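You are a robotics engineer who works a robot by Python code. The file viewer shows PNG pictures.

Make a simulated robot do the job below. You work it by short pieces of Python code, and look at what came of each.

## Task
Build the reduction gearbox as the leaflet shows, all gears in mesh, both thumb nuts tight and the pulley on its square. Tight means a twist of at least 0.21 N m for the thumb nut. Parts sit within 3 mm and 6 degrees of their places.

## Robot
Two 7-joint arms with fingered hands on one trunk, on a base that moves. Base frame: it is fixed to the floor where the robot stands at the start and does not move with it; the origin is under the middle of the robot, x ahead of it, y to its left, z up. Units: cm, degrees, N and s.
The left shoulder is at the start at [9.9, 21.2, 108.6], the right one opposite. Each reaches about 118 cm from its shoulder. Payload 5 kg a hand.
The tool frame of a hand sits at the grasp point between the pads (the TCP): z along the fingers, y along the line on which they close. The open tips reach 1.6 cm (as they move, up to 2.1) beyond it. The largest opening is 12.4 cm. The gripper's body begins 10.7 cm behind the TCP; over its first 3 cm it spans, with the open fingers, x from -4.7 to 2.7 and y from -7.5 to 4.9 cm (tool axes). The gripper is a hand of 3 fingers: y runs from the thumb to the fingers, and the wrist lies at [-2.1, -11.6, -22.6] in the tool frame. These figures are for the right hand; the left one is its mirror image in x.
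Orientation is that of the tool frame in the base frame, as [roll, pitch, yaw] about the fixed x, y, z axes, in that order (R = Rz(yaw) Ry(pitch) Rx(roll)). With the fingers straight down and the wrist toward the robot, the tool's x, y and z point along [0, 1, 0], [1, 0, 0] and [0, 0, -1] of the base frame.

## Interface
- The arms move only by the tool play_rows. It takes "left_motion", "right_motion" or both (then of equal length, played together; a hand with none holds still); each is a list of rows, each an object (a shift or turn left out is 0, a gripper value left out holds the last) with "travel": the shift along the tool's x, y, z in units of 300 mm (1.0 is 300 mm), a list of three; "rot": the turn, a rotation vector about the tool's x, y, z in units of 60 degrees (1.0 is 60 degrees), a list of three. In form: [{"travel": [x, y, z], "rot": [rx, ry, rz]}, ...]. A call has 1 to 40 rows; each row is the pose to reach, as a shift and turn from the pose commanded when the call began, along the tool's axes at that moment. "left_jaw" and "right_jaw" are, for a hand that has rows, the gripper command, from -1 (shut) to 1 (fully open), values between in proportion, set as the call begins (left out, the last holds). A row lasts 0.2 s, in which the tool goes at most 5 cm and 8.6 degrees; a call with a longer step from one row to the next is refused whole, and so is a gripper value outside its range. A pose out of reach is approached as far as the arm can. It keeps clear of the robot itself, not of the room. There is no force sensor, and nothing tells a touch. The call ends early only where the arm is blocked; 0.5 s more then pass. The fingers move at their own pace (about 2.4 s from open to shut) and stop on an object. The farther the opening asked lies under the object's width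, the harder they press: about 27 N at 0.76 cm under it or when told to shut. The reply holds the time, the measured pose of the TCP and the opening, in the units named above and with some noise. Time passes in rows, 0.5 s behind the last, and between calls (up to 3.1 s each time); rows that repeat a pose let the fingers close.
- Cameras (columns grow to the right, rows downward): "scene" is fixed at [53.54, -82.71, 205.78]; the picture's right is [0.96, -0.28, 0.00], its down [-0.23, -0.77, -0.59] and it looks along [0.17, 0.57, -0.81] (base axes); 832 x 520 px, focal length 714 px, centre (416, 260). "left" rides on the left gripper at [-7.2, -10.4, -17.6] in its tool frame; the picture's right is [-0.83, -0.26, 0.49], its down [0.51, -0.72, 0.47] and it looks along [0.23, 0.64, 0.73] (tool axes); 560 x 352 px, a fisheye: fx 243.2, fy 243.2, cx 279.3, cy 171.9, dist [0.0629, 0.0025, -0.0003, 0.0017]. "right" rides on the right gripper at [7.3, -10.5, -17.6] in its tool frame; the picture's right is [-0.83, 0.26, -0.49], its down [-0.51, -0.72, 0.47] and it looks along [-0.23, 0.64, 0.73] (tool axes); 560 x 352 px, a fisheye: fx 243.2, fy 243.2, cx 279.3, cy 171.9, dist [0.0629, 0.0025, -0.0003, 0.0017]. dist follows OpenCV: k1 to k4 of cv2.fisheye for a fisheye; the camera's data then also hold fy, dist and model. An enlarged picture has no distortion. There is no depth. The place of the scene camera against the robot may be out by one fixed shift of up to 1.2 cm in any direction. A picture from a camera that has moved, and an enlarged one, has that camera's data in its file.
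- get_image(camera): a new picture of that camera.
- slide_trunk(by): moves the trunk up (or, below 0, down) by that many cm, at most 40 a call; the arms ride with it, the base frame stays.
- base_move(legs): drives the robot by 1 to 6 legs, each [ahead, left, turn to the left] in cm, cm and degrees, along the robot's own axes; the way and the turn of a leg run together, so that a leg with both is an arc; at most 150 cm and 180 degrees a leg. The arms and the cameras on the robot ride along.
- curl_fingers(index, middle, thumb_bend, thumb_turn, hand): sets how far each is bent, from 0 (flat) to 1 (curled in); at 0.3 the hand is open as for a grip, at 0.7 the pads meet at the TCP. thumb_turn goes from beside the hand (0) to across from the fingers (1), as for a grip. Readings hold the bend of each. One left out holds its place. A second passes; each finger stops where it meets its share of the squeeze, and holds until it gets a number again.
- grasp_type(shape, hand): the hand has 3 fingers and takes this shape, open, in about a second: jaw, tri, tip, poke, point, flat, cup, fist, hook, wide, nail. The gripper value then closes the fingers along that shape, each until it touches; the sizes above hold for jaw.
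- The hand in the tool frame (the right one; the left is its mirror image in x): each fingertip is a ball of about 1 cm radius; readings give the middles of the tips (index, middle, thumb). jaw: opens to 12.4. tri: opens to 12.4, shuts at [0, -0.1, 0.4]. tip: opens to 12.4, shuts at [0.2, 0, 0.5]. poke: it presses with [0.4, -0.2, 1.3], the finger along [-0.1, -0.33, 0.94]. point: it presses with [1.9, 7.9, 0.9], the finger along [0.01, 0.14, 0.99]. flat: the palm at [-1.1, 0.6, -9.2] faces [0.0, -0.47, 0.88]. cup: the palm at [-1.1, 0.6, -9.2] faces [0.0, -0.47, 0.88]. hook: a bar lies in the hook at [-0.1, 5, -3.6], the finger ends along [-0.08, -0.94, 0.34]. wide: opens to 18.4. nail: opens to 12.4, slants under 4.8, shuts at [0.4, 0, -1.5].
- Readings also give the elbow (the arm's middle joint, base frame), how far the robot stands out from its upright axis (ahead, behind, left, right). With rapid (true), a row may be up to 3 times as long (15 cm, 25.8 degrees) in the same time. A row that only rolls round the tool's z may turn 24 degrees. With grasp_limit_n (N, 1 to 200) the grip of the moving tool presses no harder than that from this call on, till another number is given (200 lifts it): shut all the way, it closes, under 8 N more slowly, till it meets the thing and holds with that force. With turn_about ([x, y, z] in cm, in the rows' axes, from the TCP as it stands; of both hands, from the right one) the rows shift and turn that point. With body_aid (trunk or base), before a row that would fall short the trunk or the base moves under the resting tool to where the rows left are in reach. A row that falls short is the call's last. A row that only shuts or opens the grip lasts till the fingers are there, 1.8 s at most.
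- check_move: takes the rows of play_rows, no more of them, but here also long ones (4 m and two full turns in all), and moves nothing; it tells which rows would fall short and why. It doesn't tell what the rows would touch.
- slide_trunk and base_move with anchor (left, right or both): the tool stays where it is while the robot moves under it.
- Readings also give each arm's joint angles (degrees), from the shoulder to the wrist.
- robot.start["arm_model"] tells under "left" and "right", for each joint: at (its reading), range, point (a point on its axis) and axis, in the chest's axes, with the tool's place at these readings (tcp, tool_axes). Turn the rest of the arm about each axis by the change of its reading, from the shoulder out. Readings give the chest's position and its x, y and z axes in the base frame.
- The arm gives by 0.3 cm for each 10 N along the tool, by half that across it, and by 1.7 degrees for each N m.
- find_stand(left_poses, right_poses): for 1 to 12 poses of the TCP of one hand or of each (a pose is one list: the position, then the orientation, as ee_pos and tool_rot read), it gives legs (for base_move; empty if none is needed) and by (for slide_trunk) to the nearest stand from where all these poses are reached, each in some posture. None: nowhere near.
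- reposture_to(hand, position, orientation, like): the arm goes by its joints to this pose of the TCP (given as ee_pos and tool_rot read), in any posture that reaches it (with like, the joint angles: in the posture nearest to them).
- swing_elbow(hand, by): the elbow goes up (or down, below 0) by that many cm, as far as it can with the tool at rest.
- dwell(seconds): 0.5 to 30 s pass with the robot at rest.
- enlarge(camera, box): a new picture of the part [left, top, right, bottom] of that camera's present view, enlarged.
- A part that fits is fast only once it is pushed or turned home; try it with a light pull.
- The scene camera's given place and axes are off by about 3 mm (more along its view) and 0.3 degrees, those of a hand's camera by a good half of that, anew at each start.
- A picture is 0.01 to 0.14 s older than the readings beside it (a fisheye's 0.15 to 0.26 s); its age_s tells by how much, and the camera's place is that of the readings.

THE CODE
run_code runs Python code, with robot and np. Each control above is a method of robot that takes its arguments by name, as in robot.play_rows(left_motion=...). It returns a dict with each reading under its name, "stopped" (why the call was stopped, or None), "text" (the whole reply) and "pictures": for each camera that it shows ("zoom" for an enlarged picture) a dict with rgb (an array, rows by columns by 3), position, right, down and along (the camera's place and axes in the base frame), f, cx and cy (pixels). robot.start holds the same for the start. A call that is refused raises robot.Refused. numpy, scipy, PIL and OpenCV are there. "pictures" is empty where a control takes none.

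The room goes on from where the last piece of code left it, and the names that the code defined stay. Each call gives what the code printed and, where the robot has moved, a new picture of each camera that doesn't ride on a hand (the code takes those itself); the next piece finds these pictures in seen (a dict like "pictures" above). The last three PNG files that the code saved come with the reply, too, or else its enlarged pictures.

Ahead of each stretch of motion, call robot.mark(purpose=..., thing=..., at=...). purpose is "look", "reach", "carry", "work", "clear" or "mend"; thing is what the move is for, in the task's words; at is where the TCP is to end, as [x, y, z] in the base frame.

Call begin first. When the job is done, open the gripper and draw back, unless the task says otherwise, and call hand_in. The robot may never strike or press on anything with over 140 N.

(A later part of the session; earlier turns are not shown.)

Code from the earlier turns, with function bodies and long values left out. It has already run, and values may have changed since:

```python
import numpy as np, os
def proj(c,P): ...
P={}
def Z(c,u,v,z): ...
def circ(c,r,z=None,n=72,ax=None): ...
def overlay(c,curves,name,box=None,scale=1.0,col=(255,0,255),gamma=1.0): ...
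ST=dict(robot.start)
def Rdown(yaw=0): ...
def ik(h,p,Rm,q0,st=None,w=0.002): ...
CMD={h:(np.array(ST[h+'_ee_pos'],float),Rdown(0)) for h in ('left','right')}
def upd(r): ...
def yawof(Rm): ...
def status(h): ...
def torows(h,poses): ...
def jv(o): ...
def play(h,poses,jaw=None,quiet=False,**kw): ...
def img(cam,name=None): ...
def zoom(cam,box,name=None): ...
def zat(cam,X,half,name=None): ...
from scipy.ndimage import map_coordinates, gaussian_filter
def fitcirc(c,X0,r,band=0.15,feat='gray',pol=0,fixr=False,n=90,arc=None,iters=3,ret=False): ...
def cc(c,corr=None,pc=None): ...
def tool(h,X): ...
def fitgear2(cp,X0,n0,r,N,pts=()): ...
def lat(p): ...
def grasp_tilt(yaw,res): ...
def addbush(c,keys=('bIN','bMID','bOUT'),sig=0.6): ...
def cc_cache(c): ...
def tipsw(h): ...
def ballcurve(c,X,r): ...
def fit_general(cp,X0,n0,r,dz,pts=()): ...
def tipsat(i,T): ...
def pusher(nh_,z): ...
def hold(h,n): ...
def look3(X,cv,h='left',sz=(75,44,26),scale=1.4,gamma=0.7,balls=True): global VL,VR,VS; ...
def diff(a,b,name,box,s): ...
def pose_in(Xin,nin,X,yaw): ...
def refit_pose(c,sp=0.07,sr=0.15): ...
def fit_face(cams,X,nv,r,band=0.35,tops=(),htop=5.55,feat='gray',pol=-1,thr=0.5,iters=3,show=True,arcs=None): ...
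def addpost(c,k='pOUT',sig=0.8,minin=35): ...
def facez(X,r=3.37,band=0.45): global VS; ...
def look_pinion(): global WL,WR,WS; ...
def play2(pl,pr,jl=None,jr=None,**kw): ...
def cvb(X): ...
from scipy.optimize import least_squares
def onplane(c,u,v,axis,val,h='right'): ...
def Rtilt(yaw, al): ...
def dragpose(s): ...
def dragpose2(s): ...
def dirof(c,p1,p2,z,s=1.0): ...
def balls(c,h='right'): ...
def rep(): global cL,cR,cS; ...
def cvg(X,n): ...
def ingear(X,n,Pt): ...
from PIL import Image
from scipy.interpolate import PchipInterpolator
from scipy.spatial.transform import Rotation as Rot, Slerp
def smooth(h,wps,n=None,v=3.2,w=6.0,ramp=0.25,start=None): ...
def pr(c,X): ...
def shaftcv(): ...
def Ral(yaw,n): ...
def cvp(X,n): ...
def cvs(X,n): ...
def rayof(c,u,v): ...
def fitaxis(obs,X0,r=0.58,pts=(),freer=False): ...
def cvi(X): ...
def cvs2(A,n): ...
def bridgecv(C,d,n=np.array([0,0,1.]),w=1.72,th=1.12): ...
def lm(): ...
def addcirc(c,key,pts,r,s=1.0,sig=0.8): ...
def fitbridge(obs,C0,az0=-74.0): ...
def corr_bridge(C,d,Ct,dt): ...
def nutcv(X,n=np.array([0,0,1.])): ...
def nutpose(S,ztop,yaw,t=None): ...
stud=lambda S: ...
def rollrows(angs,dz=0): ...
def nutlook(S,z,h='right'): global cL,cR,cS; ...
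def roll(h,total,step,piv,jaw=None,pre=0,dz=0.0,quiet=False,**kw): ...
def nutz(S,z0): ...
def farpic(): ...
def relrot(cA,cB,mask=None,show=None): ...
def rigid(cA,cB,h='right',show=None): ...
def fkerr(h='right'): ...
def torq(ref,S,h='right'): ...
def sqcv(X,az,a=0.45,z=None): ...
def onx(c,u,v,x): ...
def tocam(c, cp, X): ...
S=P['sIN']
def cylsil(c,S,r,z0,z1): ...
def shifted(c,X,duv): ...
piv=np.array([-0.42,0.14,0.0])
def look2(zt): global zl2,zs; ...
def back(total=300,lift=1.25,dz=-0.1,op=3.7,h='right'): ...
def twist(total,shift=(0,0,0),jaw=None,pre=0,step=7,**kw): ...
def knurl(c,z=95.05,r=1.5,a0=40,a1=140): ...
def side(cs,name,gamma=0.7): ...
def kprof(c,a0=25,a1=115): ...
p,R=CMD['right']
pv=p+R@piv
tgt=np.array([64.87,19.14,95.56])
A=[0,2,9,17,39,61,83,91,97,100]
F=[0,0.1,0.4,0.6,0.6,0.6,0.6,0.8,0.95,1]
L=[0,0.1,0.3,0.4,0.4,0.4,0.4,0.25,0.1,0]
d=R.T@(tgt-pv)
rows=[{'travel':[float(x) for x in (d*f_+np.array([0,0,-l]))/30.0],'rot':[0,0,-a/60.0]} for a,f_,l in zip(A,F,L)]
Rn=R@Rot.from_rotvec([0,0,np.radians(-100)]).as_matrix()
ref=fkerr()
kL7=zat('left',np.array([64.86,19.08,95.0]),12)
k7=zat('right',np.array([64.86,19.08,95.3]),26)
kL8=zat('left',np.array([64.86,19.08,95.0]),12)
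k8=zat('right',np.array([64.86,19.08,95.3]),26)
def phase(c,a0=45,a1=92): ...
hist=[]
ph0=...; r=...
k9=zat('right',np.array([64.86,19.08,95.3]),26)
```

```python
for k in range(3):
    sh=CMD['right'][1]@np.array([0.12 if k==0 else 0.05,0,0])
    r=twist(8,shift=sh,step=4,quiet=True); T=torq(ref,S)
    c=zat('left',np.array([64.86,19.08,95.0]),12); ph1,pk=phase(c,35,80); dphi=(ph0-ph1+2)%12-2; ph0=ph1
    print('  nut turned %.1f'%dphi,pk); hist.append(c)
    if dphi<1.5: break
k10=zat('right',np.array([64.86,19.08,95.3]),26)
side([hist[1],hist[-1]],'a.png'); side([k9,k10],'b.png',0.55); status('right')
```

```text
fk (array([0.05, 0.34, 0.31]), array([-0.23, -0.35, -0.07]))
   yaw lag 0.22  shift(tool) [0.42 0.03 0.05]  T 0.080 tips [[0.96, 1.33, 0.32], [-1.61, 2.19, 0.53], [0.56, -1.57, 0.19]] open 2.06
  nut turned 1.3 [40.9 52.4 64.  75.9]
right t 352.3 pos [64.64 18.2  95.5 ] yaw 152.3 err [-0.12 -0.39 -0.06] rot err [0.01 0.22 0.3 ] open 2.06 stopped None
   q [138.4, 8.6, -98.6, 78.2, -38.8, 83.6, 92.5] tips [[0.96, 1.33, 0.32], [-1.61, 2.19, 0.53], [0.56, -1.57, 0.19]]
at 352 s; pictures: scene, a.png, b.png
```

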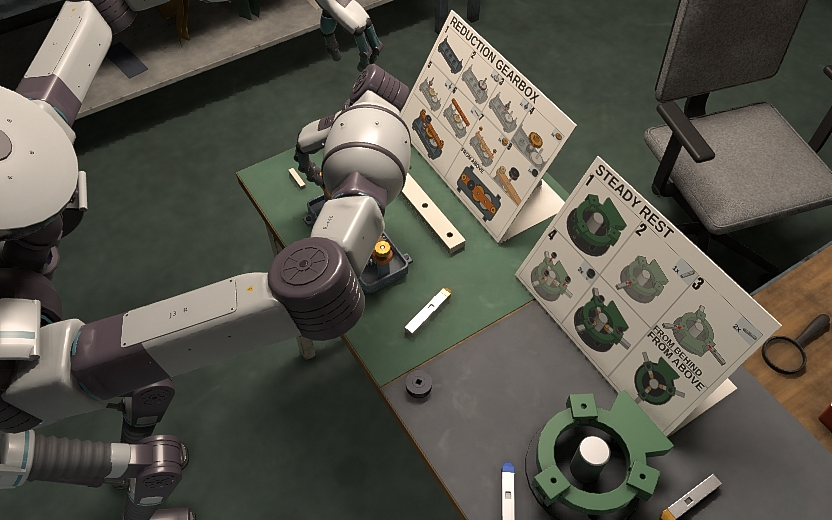

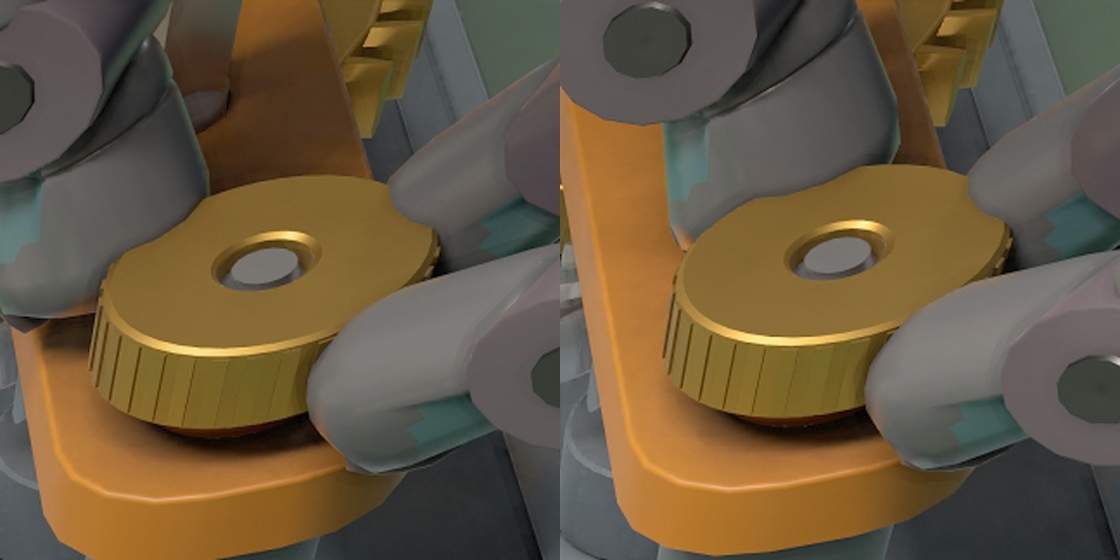

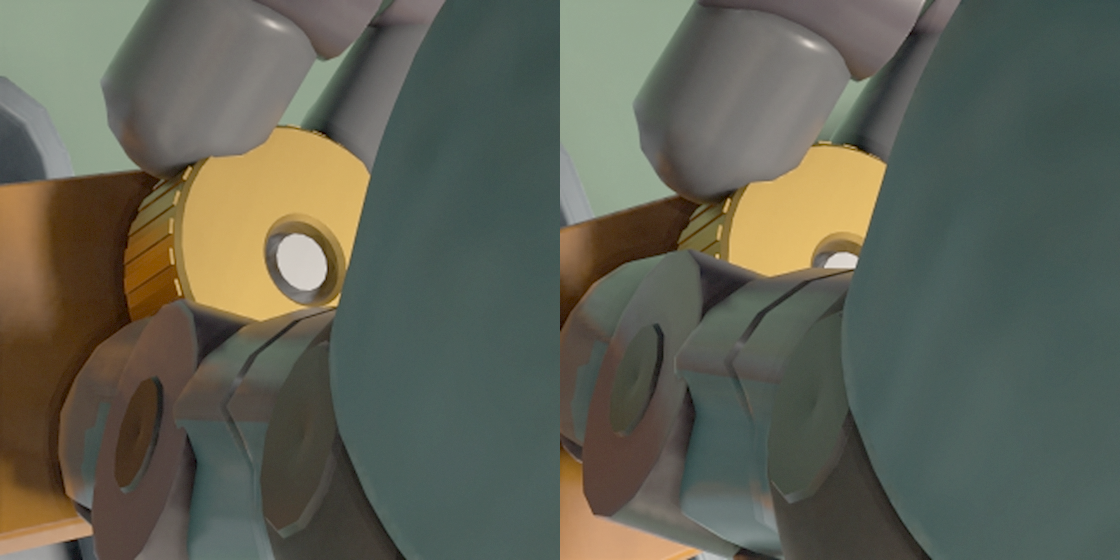

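```python
cA=img('right'); fA=fkerr(); LA=img('left')
r=play('right',hold('right',5),jaw=jv(3.6))
cB=img('right'); fB=fkerr(); print(fA,fB)
x=rigid(cB,cA)
def Tof(x):
    F=x[3:].copy()/0.015; F[2]=0; r_=(np.array([S[0],S[1],0])-np.array([*(CMD['right'][0]+x[3:])[:2],0]))/100
    return x[2]/1.7-np.cross(r_,F)[2],F
print(Tof(x))
c=zat('left',np.array([64.86,19.08,95.0]),12,'a.png'); print(phase(c,35,92))
Image.fromarray(np.concatenate([cA['rgb'],cB['rgb']],0)).save('b.png')
```

```text
right t 354.5 pos [64.84 18.6  95.58] yaw 151.9 err [0.08 0.01 0.02] rot err [ 0.14  0.04 -0.1 ] open 3.69 stopped None
   q [138.4, 8.5, -98.5, 77.9, -38.9, 83.3, 92.6] tips [[0.83, 2.72, 0.48], [-1.6, 2.82, 0.48], [-0.04, -2.92, 0.34]]
(array([0.05, 0.34, 0.31]), array([-0.23, -0.35, -0.07])) (array([ 0.26,  0.15, -0.12]), array([ 0.12, -0.03, -0.09]))
n 283 rot deg (base axes) [-0.3   0.14  0.48] +- [0.01 0.01 0.  ] shift [-0.24 -0.31 -0.02] medres 0.1
(np.float64(0.22312411505972446), array([-16.32, -20.4 ,   0.  ]))
(np.float64(3.6604938526258595), array([39.6, 51.5, 63.2, 68.1, 75.2, 87.4]))
at 355 s; pictures: scene, a.png, b.png
```

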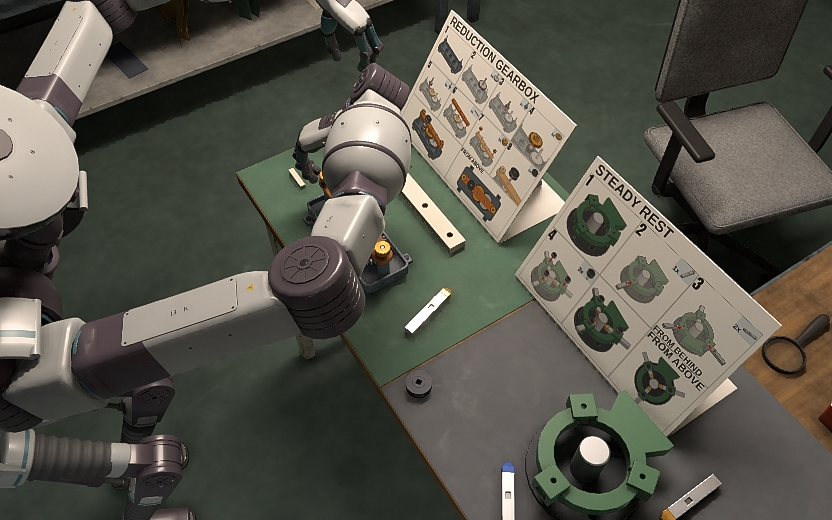

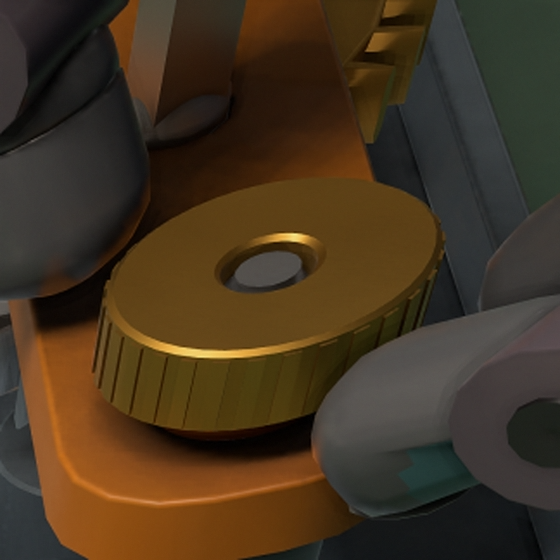

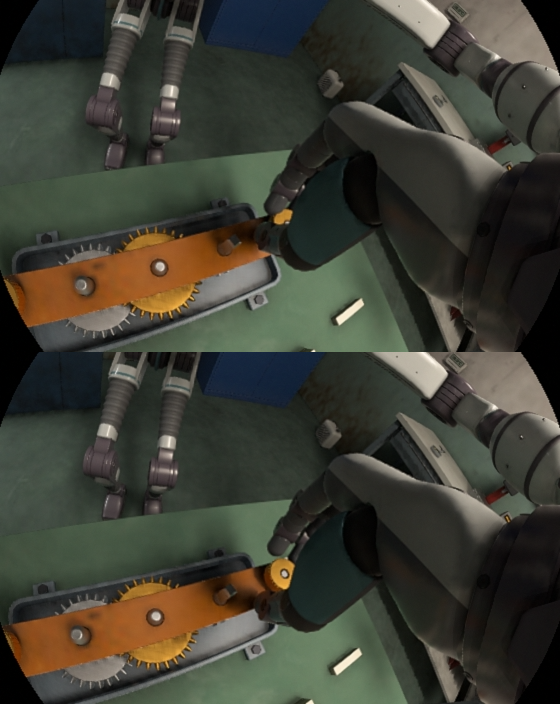

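```python
ph0=3.6; ref=fkerr()
def twist2(total,dx0,dx1,pre=0,jaw=None,step=4,dz=0,**kw):
    p,R=CMD['right']; n=max(2,int(np.ceil(abs(total)/step)))
    pv=p+R@piv+np.array([0,0,dz])
    ps=[(pv-R@piv+R@np.array([dx0,0,0]),R)]*pre
    for k in range(1,n+1):
        Rn=R@Rot.from_rotvec([0,0,np.radians(total*k/n)]).as_matrix()
        ps.append((pv-Rn@piv+Rn@np.array([dx0+dx1*k/n,0,0]),Rn))
    return play('right',ps,jaw=jaw,**kw)
r=twist2(20,-0.12,-0.25,pre=3,jaw=jv(1.3),grasp_limit_n=200); torq(ref,S)
c=zat('left',np.array([64.86,19.08,95.0]),12); print(phase(c,30,72))
k11=zat('right',np.array([64.86,19.08,95.3]),26)
side([c,k11],'a.png')
```

```text
right t 356.6 pos [64.72 18.61 95.48] yaw 132.2 err [-0.17 -0.28 -0.08] rot err [-0.12  0.43  0.2 ] open 2.0 stopped None
   q [141.4, 12.8, -101.7, 84.5, -38.4, 69.2, 108.5] tips [[0.98, 1.69, 0.45], [-1.6, 2.26, 0.49], [-0.06, -1.88, 0.18]]
   yaw lag 0.35  shift(tool) [ 0.35 -0.12 -0.01]  T 0.176 tips [[0.98, 1.69, 0.45], [-1.6, 2.26, 0.49], [-0.06, -1.88, 0.18]] open 2.0
(np.float64(5.304432236703828), array([31.3, 41.3, 52.6, 64.3]))
at 357 s; pictures: scene, a.png
```

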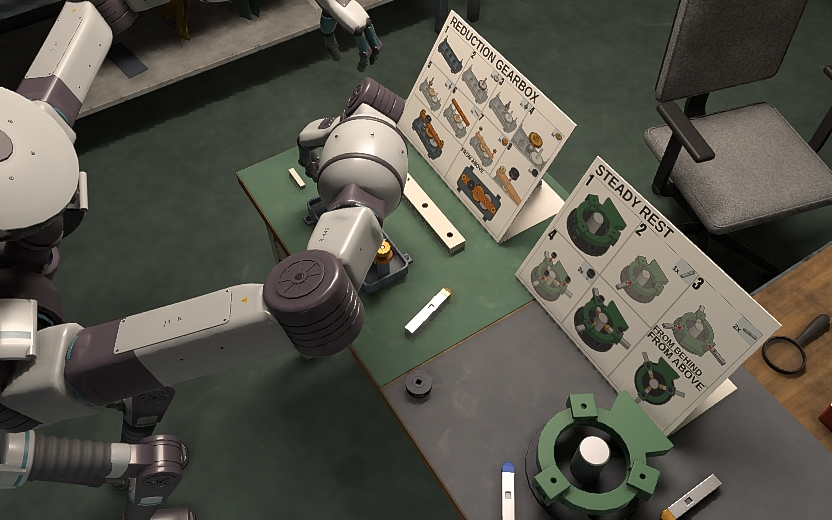

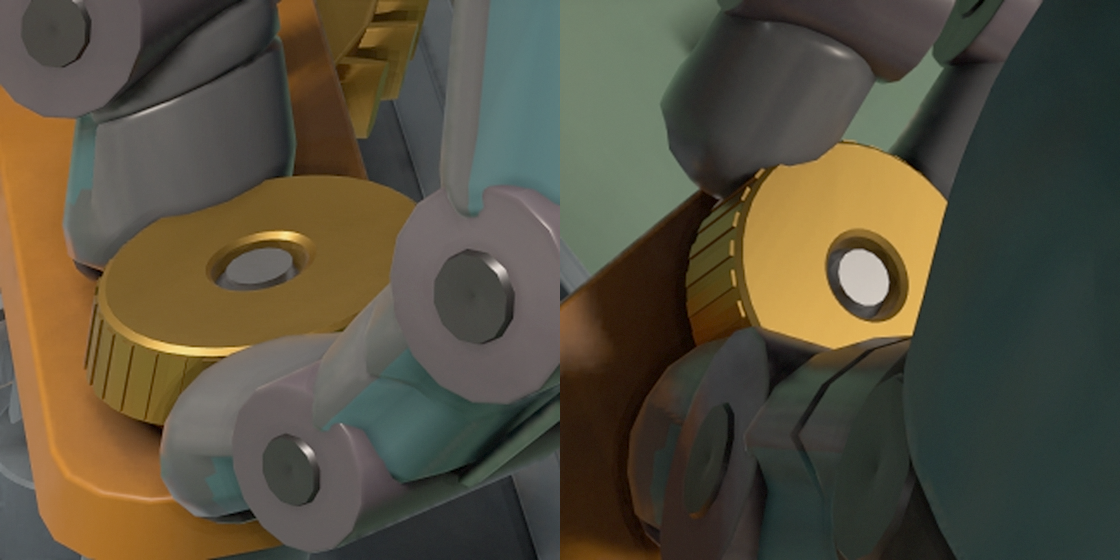

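```python
def kmarks(c):
    # knurl phase in the base frame from the right camera (vertical lines on the visible side)
    X,r_,n=fitcirc(c,np.array([S[0],S[1],95.53]),0.3,band=0.25,pol=-1)
    o=np.array(cc(c)['position']); az=np.degrees(np.arctan2(o[1]-X[1],o[0]-X[0]))
    th=np.radians(np.linspace(az-75,az+20,381)); out=0; g=np.asarray(c['rgb']).astype(float).mean(2)
    for zz in (94.85,94.95,95.05,95.15,95.25,95.35):
        Q=np.stack([X[0]+1.5*np.cos(th),X[1]+1.5*np.sin(th),np.full(381,zz)],-1); uv=proj(cc(c),Q)-0.5
        out=out+map_coordinates(g,[uv[:,1],uv[:,0]],order=1)
    out=out/6; d=gaussian_filter(out,12)-gaussian_filter(out,1.5)
    pk=[round(float(np.degrees(th[i])%360),1) for i in range(3,378) if d[i]==d[max(0,i-20):i+21].max() and d[i]>1.5]
    return X.round(2),round(float(r_),2),pk,[round(p%12,1) for p in pk]
for k_ in (k7,k8,k9,k10,k11): print(kmarks(k_))
r=twist2(7,0,-0.05); torq(ref,S)
c=zat('left',np.array([64.86,19.08,95.0]),12); print(phase(c,30,66))
k12=zat('right',np.array([64.86,19.08,95.3]),26); print(kmarks(k12))
side([c,k12],'a.png')
```

```text
(array([64.95, 19.19, 95.53]), 0.42, [269.4, 289.6, 301.1, 313.1, 324.9, 330.1, 342.9, 355.4], [5.4, 1.6, 1.1, 1.1, 0.9, 6.1, 6.9, 7.4])
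(array([64.87, 19.18, 95.53]), 0.3, [252.1, 264.1, 276.9, 289.1, 301.4, 309.1, 334.6], [0.1, 0.1, 0.9, 1.1, 1.4, 9.1, 10.6])
(array([64.77, 19.26, 95.53]), 0.3, [231.9, 241.6, 254.1, 266.6, 278.9, 290.1, 315.4], [3.9, 1.6, 2.1, 2.6, 2.9, 2.1, 3.4])
(array([64.91, 19.05, 95.53]), 0.21, [231.7, 238.2, 247.5, 258.2, 281.0, 301.2, 308.5], [3.7, 10.2, 7.5, 6.2, 5.0, 1.2, 8.5])
(array([64.98, 19.2 , 95.53]), 0.3, [206.7, 216.9, 229.2, 241.4, 253.4, 266.7, 292.7], [2.7, 0.9, 1.2, 1.4, 1.4, 2.7, 4.7])
right t 357.5 pos [64.54 18.55 95.45] yaw 125.4 err [-0.34 -0.4  -0.11] rot err [0.11 0.2  0.4 ] open 2.0 stopped None
   q [142.7, 14.4, -102.9, 87.5, -39.3, 63.7, 114.5] tips [[0.95, 1.62, 0.44], [-1.6, 2.26, 0.49], [-0.13, -1.85, 0.21]]
   yaw lag 0.55  shift(tool) [ 0.46 -0.19 -0.07]  T 0.296 tips [[0.95, 1.62, 0.44], [-1.6, 2.26, 0.49], [-0.13, -1.85, 0.21]] open 2.0
(np.float64(3.133238150419283), array([39.4, 51.1, 62.9]))
(array([64.91, 19.14, 95.53]), 0.3, [206.3, 216.6, 228.8, 241.1, 253.1, 264.6], [2.3, 0.6, 0.8, 1.1, 1.1, 0.6])
at 358 s; pictures: scene, a.png
```

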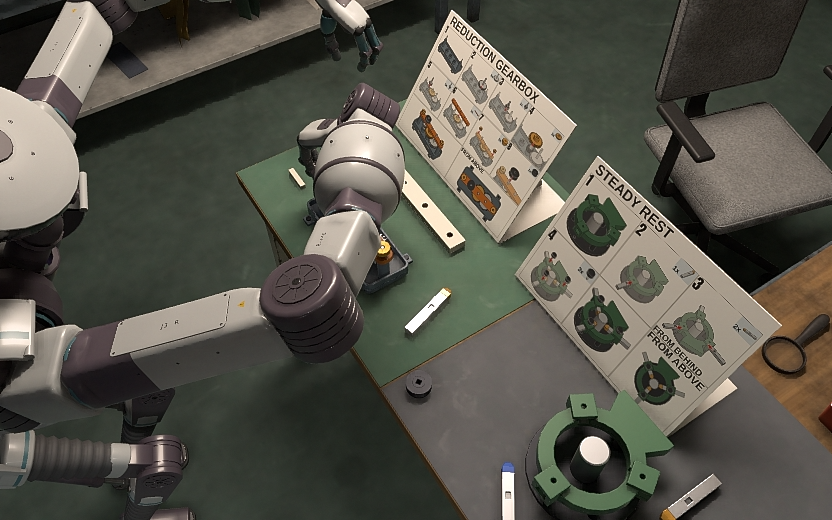

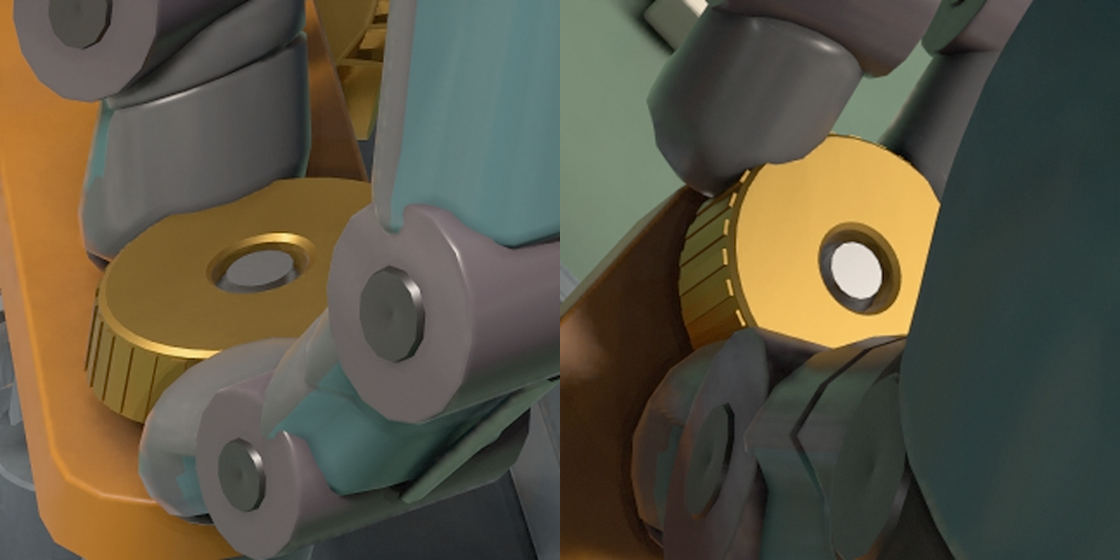

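```python
r=twist2(7,0,-0.03); torq(ref,S)
k13=zat('right',np.array([64.86,19.08,95.3]),26); print(kmarks(k13))
c=zat('left',np.array([64.86,19.08,95.0]),12); side([c,k13],'a.png')
```

```text
right t 358.4 pos [64.33 18.71 95.34] yaw 118.6 err [-0.54 -0.29 -0.22] rot err [-0.01  0.22  0.6 ] open 2.03 stopped None
   q [144.3, 15.7, -104.6, 90.5, -40.3, 58.3, 121.1] tips [[0.9, 1.34, 0.47], [-1.64, 2.05, 0.47], [0.68, -1.6, 0.16]]
   yaw lag 0.65  shift(tool) [ 0.71 -0.16  0.01]  T 0.351 tips [[0.9, 1.34, 0.47], [-1.64, 2.05, 0.47], [0.68, -1.6, 0.16]] open 2.03
(array([64.77, 19.08, 95.53]), 0.3, [190.3, 201.3, 212.8, 225.1, 237.3, 255.3, 280.1], [10.3, 9.3, 8.8, 9.1, 9.3, 3.3, 4.1])
at 358 s; pictures: scene, a.png
```

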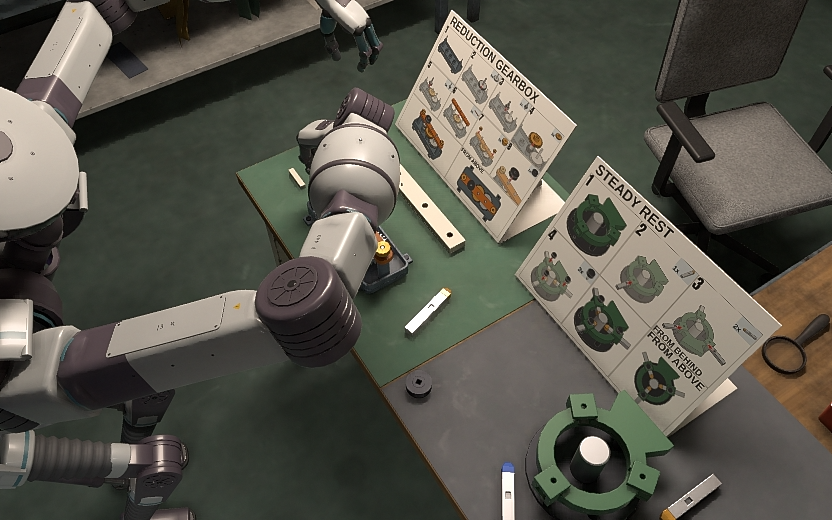

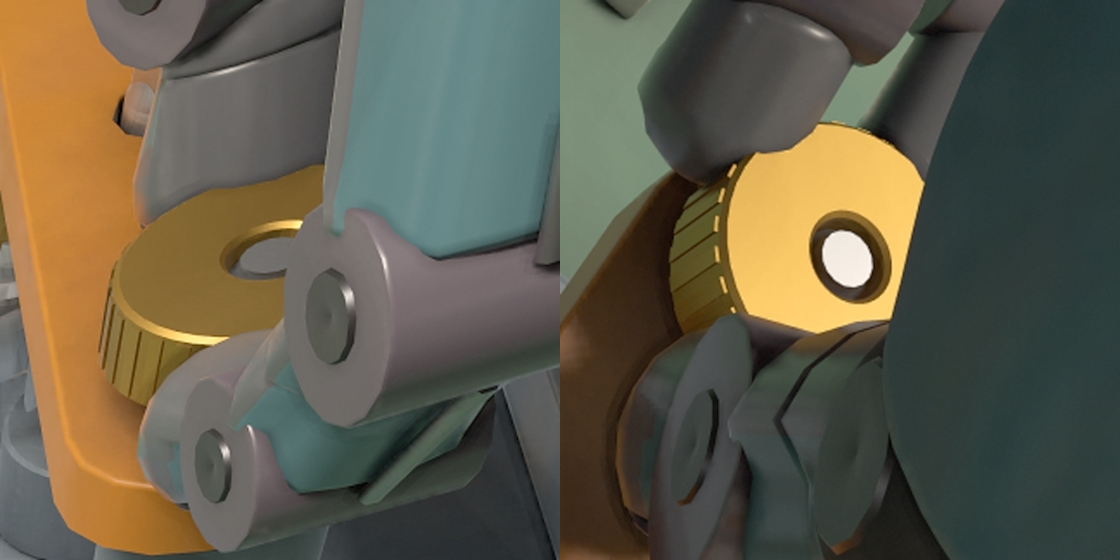

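```python
cA=img('right'); fA=fkerr()
robot.mark(purpose='clear',thing='thumb nut',at=[float(x) for x in CMD['right'][0]])
r=play('right',hold('right',5),jaw=jv(4.2))
cB=img('right'); fB=fkerr(); print(fA,fB)
x=rigid(cB,cA); print(Tof(x))
k14=zat('right',np.array([64.86,19.08,95.3]),26); print(kmarks(k14))
c=zat('left',np.array([64.86,19.08,95.0]),12); side([c,k14],'a.png')
cP=zat('scene',P['pulley'],14,'b.png')
print(fitcirc(cP,P['pulley'],2.4,band=0.25), fitcirc(cP,P['pulley'],1.2,band=0.15))
```

```text
right t 360.6 pos [64.93 18.81 95.48] yaw 117.9 err [ 0.06 -0.19 -0.08] rot err [ 0.18 -0.13 -0.1 ] open 4.25 stopped None
   q [144.4, 15.6, -104.6, 90.1, -40.4, 57.9, 121.2] tips [[0.96, 3.08, 0.47], [-1.61, 3.1, 0.58], [0.07, -3.17, 0.39]]
(array([-0.04,  0.16,  0.53]), array([-0.43, -0.5 , -0.11])) (array([ 0.24, -0.15, -0.03]), array([ 0.05, -0.23, -0.05]))
n 331 rot deg (base axes) [-0.29  0.12  1.12] +- [0.01 0.01 0.01] shift [-0.48 -0.19 -0.12] medres 0.185
(np.float64(0.6290540383780949), array([-31.84, -12.94,   0.  ]))
(array([64.88, 19.21, 95.53]), 0.3, [190.5, 202.0, 214.3, 226.5, 238.5, 250.5, 268.5, 280.8], [10.5, 10.0, 10.3, 10.5, 10.5, 10.5, 4.5, 4.8])
(array([ 70.75, -27.59,  87.06]), np.float64(2.3928836068388453), 86) (array([ 70.75, -27.59,  87.06]), np.float64(1.1925344568168028), 85)
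at 361 s; pictures: scene, a.png, b.png
```

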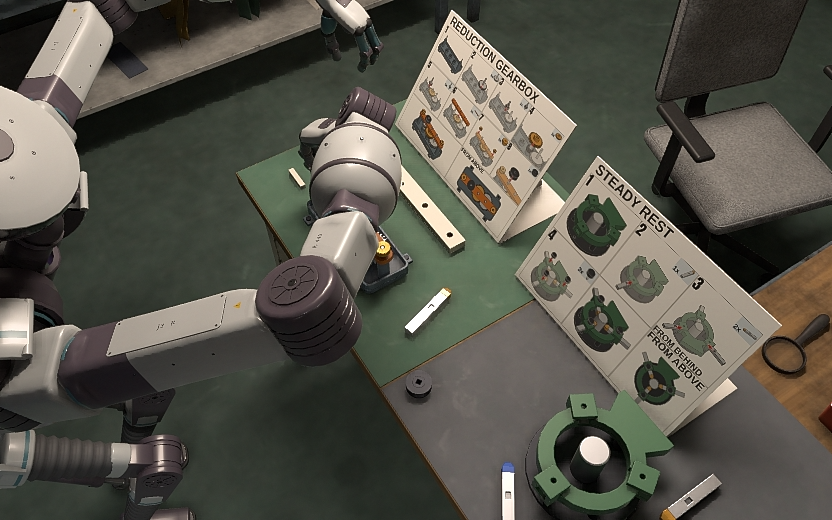

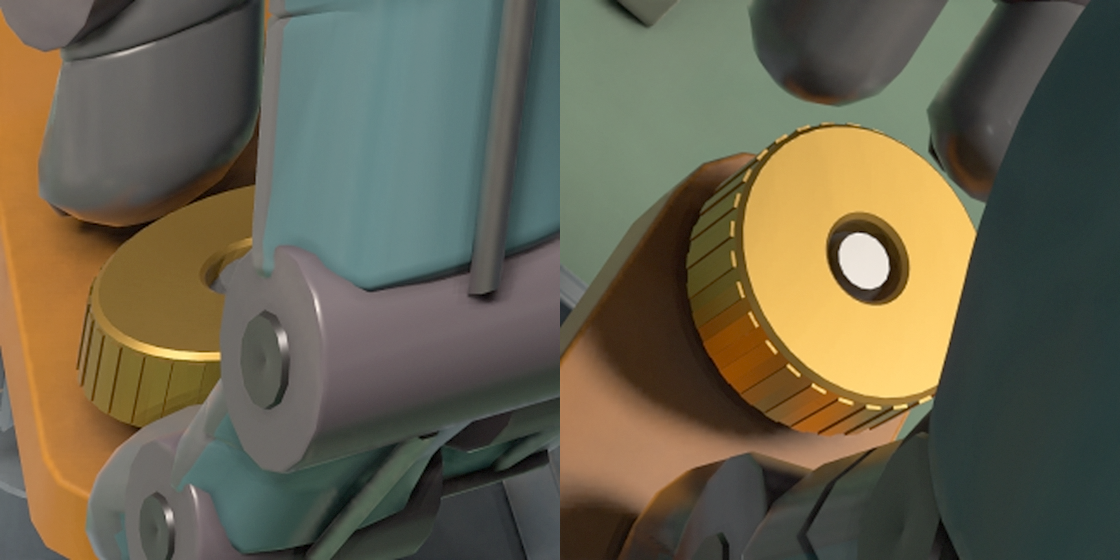

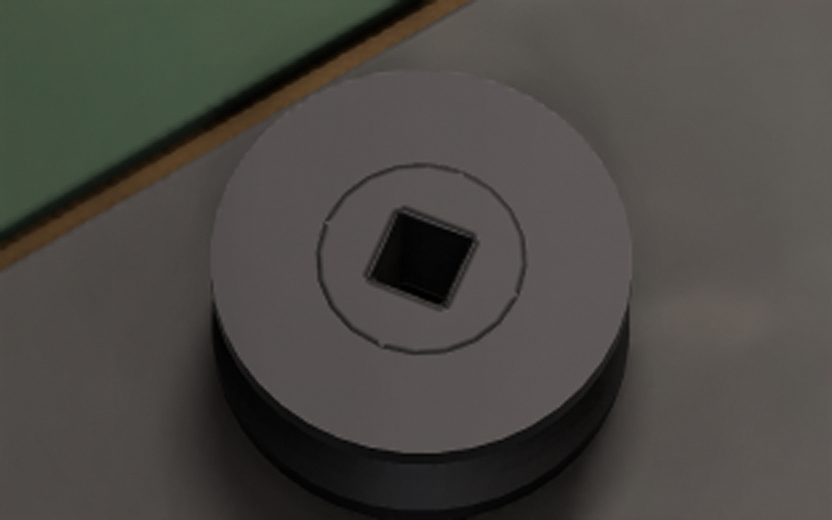

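```python
P['pulley']=np.array([70.75,-27.59,87.06])
def quad(c,uvs,z,s=1.0):
    C=np.array([Z(c,u/s,v/s,z) for u,v in uvs]); 
    e=[C[(i+1)%4]-C[i] for i in range(4)]
    az=np.degrees(np.angle(np.mean([np.exp(4j*np.arctan2(d[1],d[0])) for d in e])))/4%90
    print('centre',C.mean(0),'sides',[round(float(np.linalg.norm(d)),2) for d in e],'az %.1f'%az); return C.mean(0),az
quad(cP,[(402,207),(479,238),(445,310),(364,277)],87.06)
def fitsq(c,X,a,az,band=0.08,pol=0):
    g=gaussian_filter(np.asarray(c['rgb']).astype(float).mean(2),0.8); k=cc(c); X=np.array(X,float)
    for it in range(3):
        pts=[]
        for s in range(4):
            t=np.radians(az+90*s); n=np.array([np.cos(t),np.sin(t),0]); e=np.array([-n[1],n[0],0])
            for w in np.linspace(-0.7,0.7,15)*a:
                ds=np.linspace(-band,band,33); Q=X+np.outer(a+ds,n)+w*e; uv=proj(k,Q)-0.5
                v=map_coordinates(g,[uv[:,1],uv[:,0]],order=1); d=np.gradient(v); d=np.abs(d) if pol==0 else pol*d
                pts.append((s,Q[d.argmax()]))
        def f(x): return [ (Q[:2]-x[:2])@np.array([np.cos(np.radians(x[2]+90*s)),np.sin(np.radians(x[2]+90*s))])-x[3] for s,Q in pts]
        s_=least_squares(f,[X[0],X[1],az,a],loss='cauchy',f_scale=0.01); X[:2]=s_.x[:2]; az,a=s_.x[2:]; band*=0.7
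    return X,round(float(az),1),round(float(a),3),int((np.abs(s_.fun)<0.015).sum())
fs=fitsq(cP,P['pulley'],0.43,48,pol=1); print(fs)
overlay(cP,[sqcv(fs[0],fs[1],fs[2]),circ(P['pulley'][:2],2.39,87.06),circ(P['pulley'][:2],2.39,86.8),circ(P['pulley'][:2],2.39,85.5),circ(P['pulley'][:2],2.39,85.25)],'a.png',gamma=0.5)
cP2=zat('scene',P['pulley']-[0,0,0.8],18); overlay(cP2,[],'b.png',gamma=0.4)
cLf=zoom('scene',[480,150,550,220],'c.png')
```

```text
centre [ 70.76 -27.58  87.06] sides [0.96, 0.98, 1.0, 0.97] az 48.9
(array([ 70.75, -27.6 ,  87.06]), 50.8, 0.45, 60)
at 361 s; pictures: a.png, b.png, c.png
```

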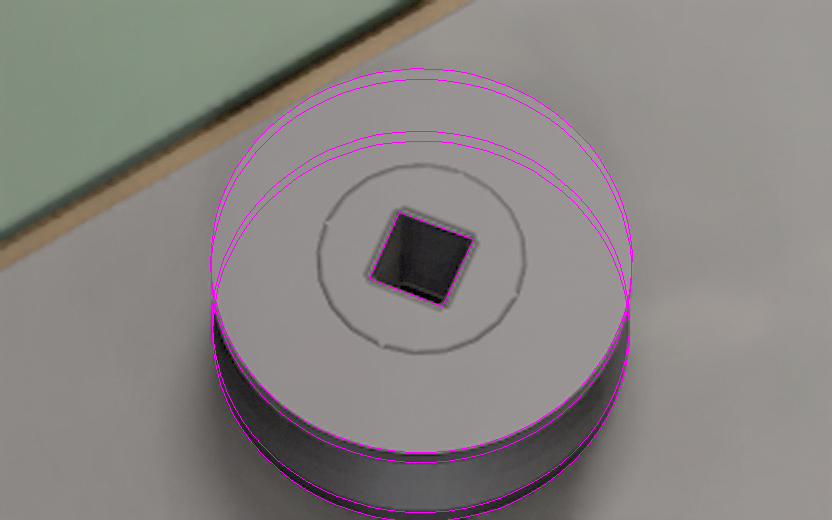

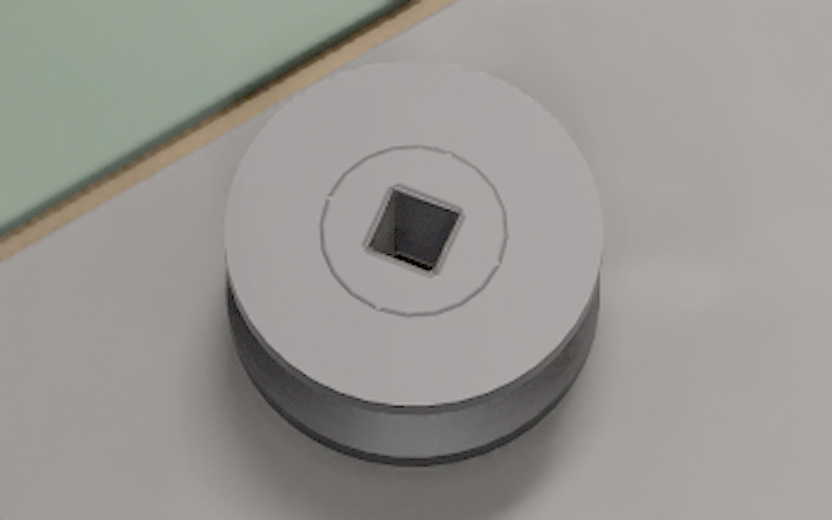

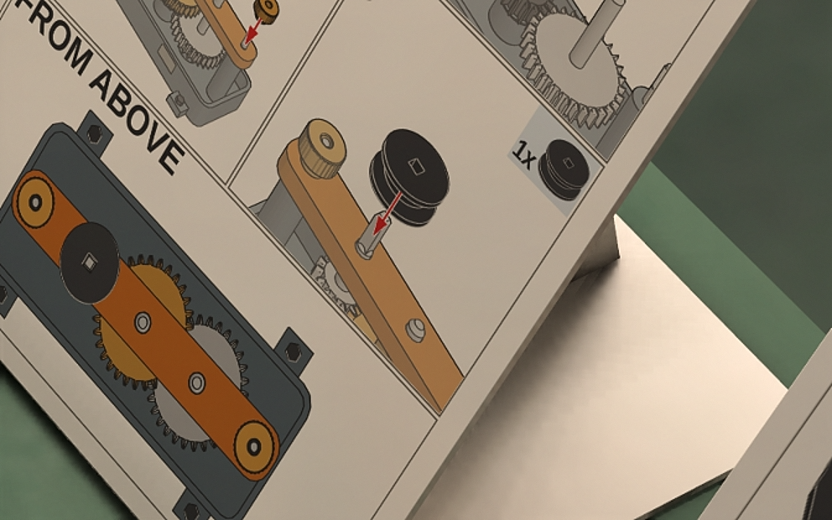

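```python
pul_t=np.array([-0.36,0.18,0.05])
p,R=CMD['right']; y0=yawof(R)-360; print(y0)
ph,Rh=nutpose(P['pulley'],91.5,25,t=pul_t)
robot.mark(purpose='reach',thing='pulley',at=[float(x) for x in nutpose(P['pulley'],87.1,25,t=pul_t)[0]])
n=38
# yaw profile: starts once the fingertips are above the square
wy=np.r_[0,0.15,0.45,0.8,np.ones(n-8),0.85,0.6,0.35,0.1]; yaws=y0+np.cumsum(wy)/wy.sum()*(25-y0); print(np.diff(yaws).max())
kt=np.array([0,2,4,7,20,32,38]); kp=np.array([p,p+[0,0,1.6],p+[0,-0.2,4.0],p+[0.4,-2.5,6.0],[68,-6,101],[70.3,-24.5,95.5],ph])
fp=PchipInterpolator(kt,kp)
ps=[(fp(i+1),Rdown(yaws[i])) for i in range(n)]
print(robot.check_move(right_motion=torows('right',ps))['text'])
```

```text
-242.0
8.01801801801804
right hand would fall short: row 26, 27, 28, 29, 30, 31, 32, 33, 34, 35, 36, 37, 38 (row 26: joint 1, 7 at its end (1 is at the shoulder); short by 0.5 cm and 109.0 degrees; another posture of the arm reaches the last pose; with body_aid the robot looks for a place from which the rows are in reach)
right fingertips at the last pose, as now bent (base frame): [[72.9, -25.4, 91.1], [74.0, -27.6, 91.1], [67.6, -28.8, 91.2]]
at 361 s; pictures: scene
```

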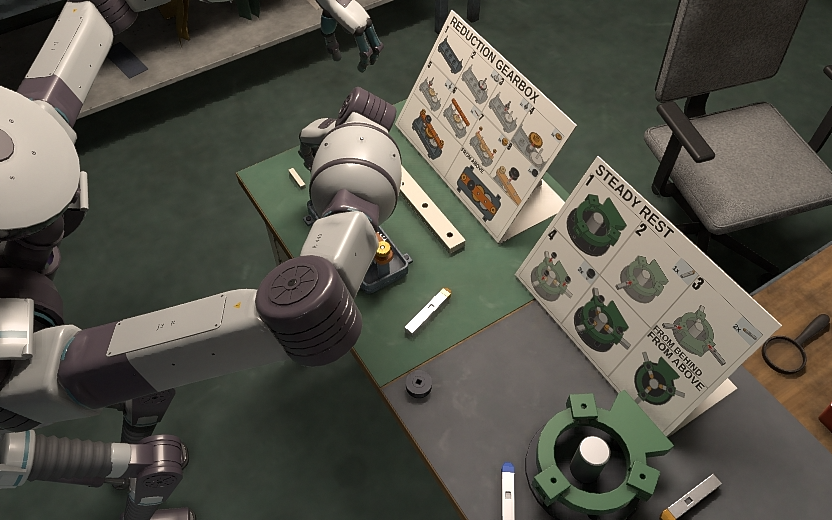

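```python
def rows_unwrapped(ps,yaws,y0):
    p0,R0_=CMD['right']
    return [{'travel':(R0_.T@(pp-p0)/30).tolist(),'rot':[0,0,float(-(y-y0)/60)]} for (pp,_),y in zip(ps,yaws)]
rows=rows_unwrapped(ps,yaws,y0)
print(robot.check_move(right_motion=rows)['text'])
q=np.array(ST['right_joint angles'],float)
for i,(pp,RR) in enumerate(ps):
    q,e=ik('right',pp,RR,q)
    if i%4==1 or i==n-1: print(i,pp.round(1),round(yaws[i]),q.round(0),round(e,2))
print(ik('right',*nutpose(P['pulley'],87.1,25,t=pul_t),q))
```

```text
every row is in reach
right fingertips at the last pose, as now bent (base frame): [[72.9, -25.4, 91.1], [74.0, -27.6, 91.1], [67.6, -28.8, 91.2]]
1 [64.9 19.  97.2] -241 [ 145.   15. -104.   89.  -39.   60.  121.] 0.0
5 [ 65.1  17.5 101.2] -215 [143.  11. -98.  79. -36.  82.  99.] 0.0
9 [ 65.8  12.6 101.5] -183 [141.   8. -95.  74. -39. 104.  73.] 0.0
13 [ 66.7   5.3 101.4] -151 [ 147.   10. -103.   79.  -45.  115.   41.] 0.0
17 [ 67.6  -2.5 101.1] -119 [ 154.   15. -111.   91.  -58.  115.    6.] 0.0
21 [ 68.4  -9.4 100.6] -86 [ 157.   25. -111.  105.  -78.  111.  -23.] 0.0
25 [ 69.4 -16.7  99. ] -54 [ 159.   38. -114.  117.  -98.  100.  -54.] 0.0
29 [ 70.1 -22.6  96.7] -22 [ 159.   54. -116.  124. -111.   81.  -88.] 0.0
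33 [ 70.4 -25.8  94.3] 10 [ 157.   65. -117.  122. -107.   60. -127.] 0.0
37 [ 70.4 -27.3  91.6] 25 [ 154.   68. -118.  119.  -99.   51. -150.] 0.0
(array([ 150.71,   68.03, -119.39,  119.34, -103.94,   47.36, -147.68]), np.float64(0.00011842249785246039))
at 361 s; pictures: scene
```

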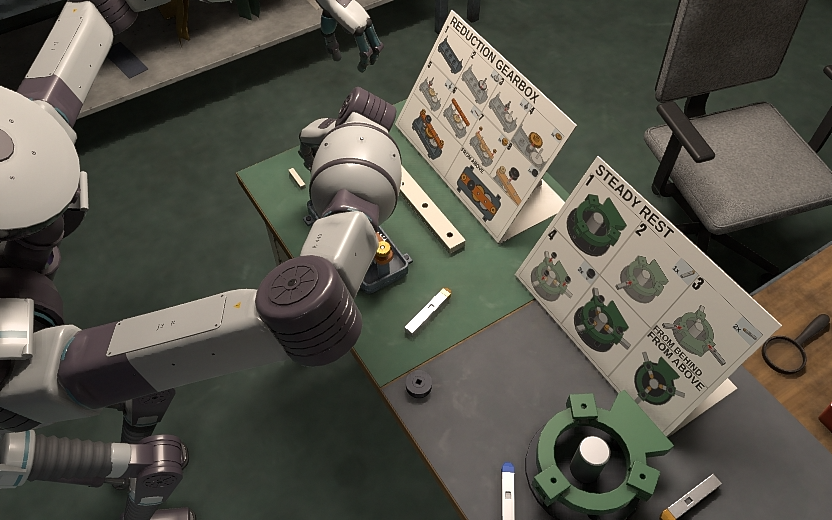

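```python
r=robot.play_rows(right_motion=rows); upd(r); CMD['right']=ps[-1]; status('right')
c1=zat('right',P['pulley'],55); f=fitcirc(c1,P['pulley'],2.39,band=0.3,feat='log'); print(f)
fs1=fitsq(c1,f[0],0.45,50,band=0.12,pol=1); print(fs1)
overlay(c1,[circ(f[0][:2],2.39,87.06),circ(f[0][:2],2.39,85.25),sqcv(fs1[0],fs1[1],fs1[2])],'a.png',scale=1.4,gamma=0.55)
sqS2=zat('scene',np.array([65.8,16,95.0]),18)
overlay(sqS2,[sqcv([66.43,13.63,96.07],32.7,0.4),sqcv([66.43,13.63,96.25],32.7,0.25),circ(S[:2],0.3,95.53),circ(S[:2],1.43,95.6)],'b.png',gamma=0.8)
```

```text
right t 368.6 pos [ 70.49 -27.58  91.75] yaw 25.0 err [ 0.06 -0.24  0.2 ] rot err [-0.04  0.09 -0.  ] open 4.25 stopped None
   q [146.9, 69.5, -108.6, 119.0, -99.9, 54.3, -151.2] tips [[0.96, 3.08, 0.47], [-1.61, 3.1, 0.58], [0.07, -3.17, 0.39]]
(array([ 70.81, -27.57,  87.06]), np.float64(2.3751059767544227), 58)
(array([ 70.82, -27.58,  87.06]), 52.4, 0.442, 51)
at 369 s; pictures: scene, a.png, b.png
```

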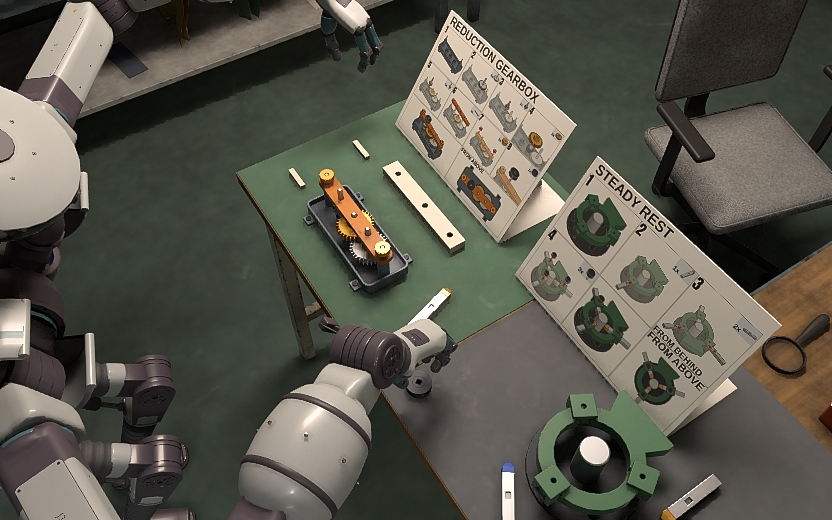

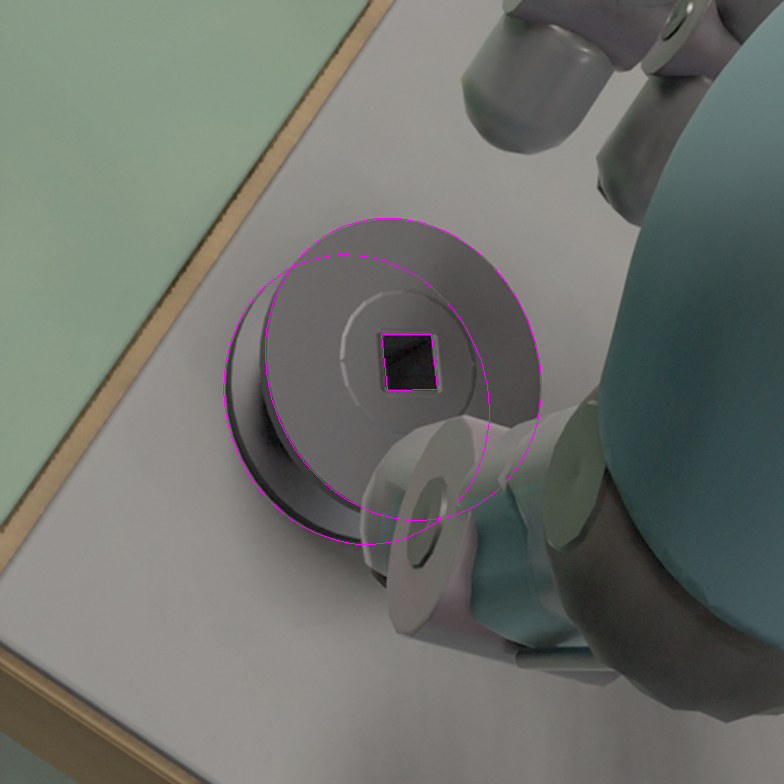

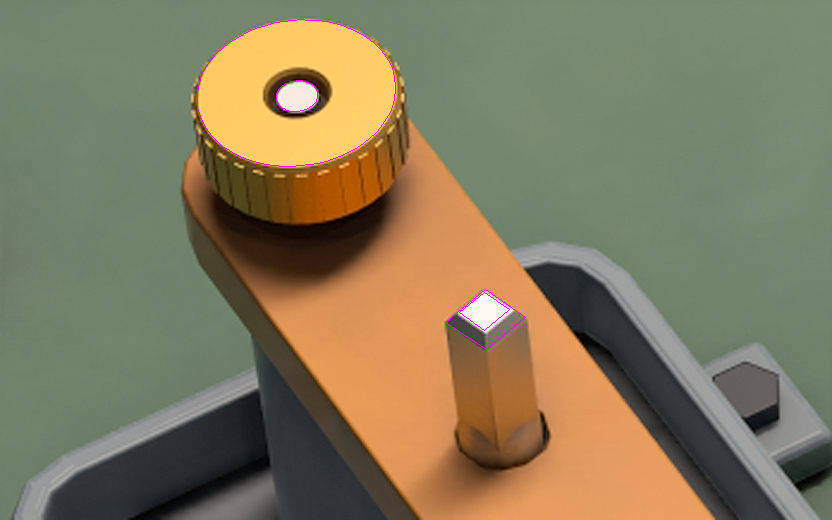

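```python
pg,Rg=nutpose(np.array([70.78,-27.58]),87.04,25,t=pul_t); pg=pg+np.array([-0.03,0.15,0])
r=play('right',smooth('right',[(pg,Rg)],v=1.1,ramp=0.35),jaw=jv(6.0))
print(fkerr())
c1=zat('right',P['pulley'],60); f=fitcirc(c1,P['pulley'],2.39,band=0.3,feat='log'); print(f,tool('right',f[0]))
overlay(c1,[circ(f[0][:2],2.39,87.06),circ(f[0][:2],2.39,85.25)],'a.png',scale=1.4,gamma=0.55)
c2=zat('scene',P['pulley'],28); overlay(c2,[circ(P['pulley'][:2],2.39,87.06)],'b.png',gamma=0.5)
```

```text
right t 370.3 pos [ 70.44 -27.35  87.1 ] yaw 25.0 err [ 0.01 -0.17  0.01] rot err [-0.04  0.09 -0.  ] open 5.73 stopped None
   q [142.9, 69.4, -110.4, 119.3, -105.0, 50.4, -148.9] tips [[0.87, 3.9, 0.56], [-1.63, 3.97, 0.53], [0.05, -4.11, 0.31]]
(array([-0.07,  0.09,  0.02]), array([-0.11, -0.26, -0.08]))
(array([ 70.69, -27.46,  87.06]), np.float64(2.3780018332860986), 44) [-0.21  0.18  0.04]
at 370 s; pictures: scene, a.png, b.png
```

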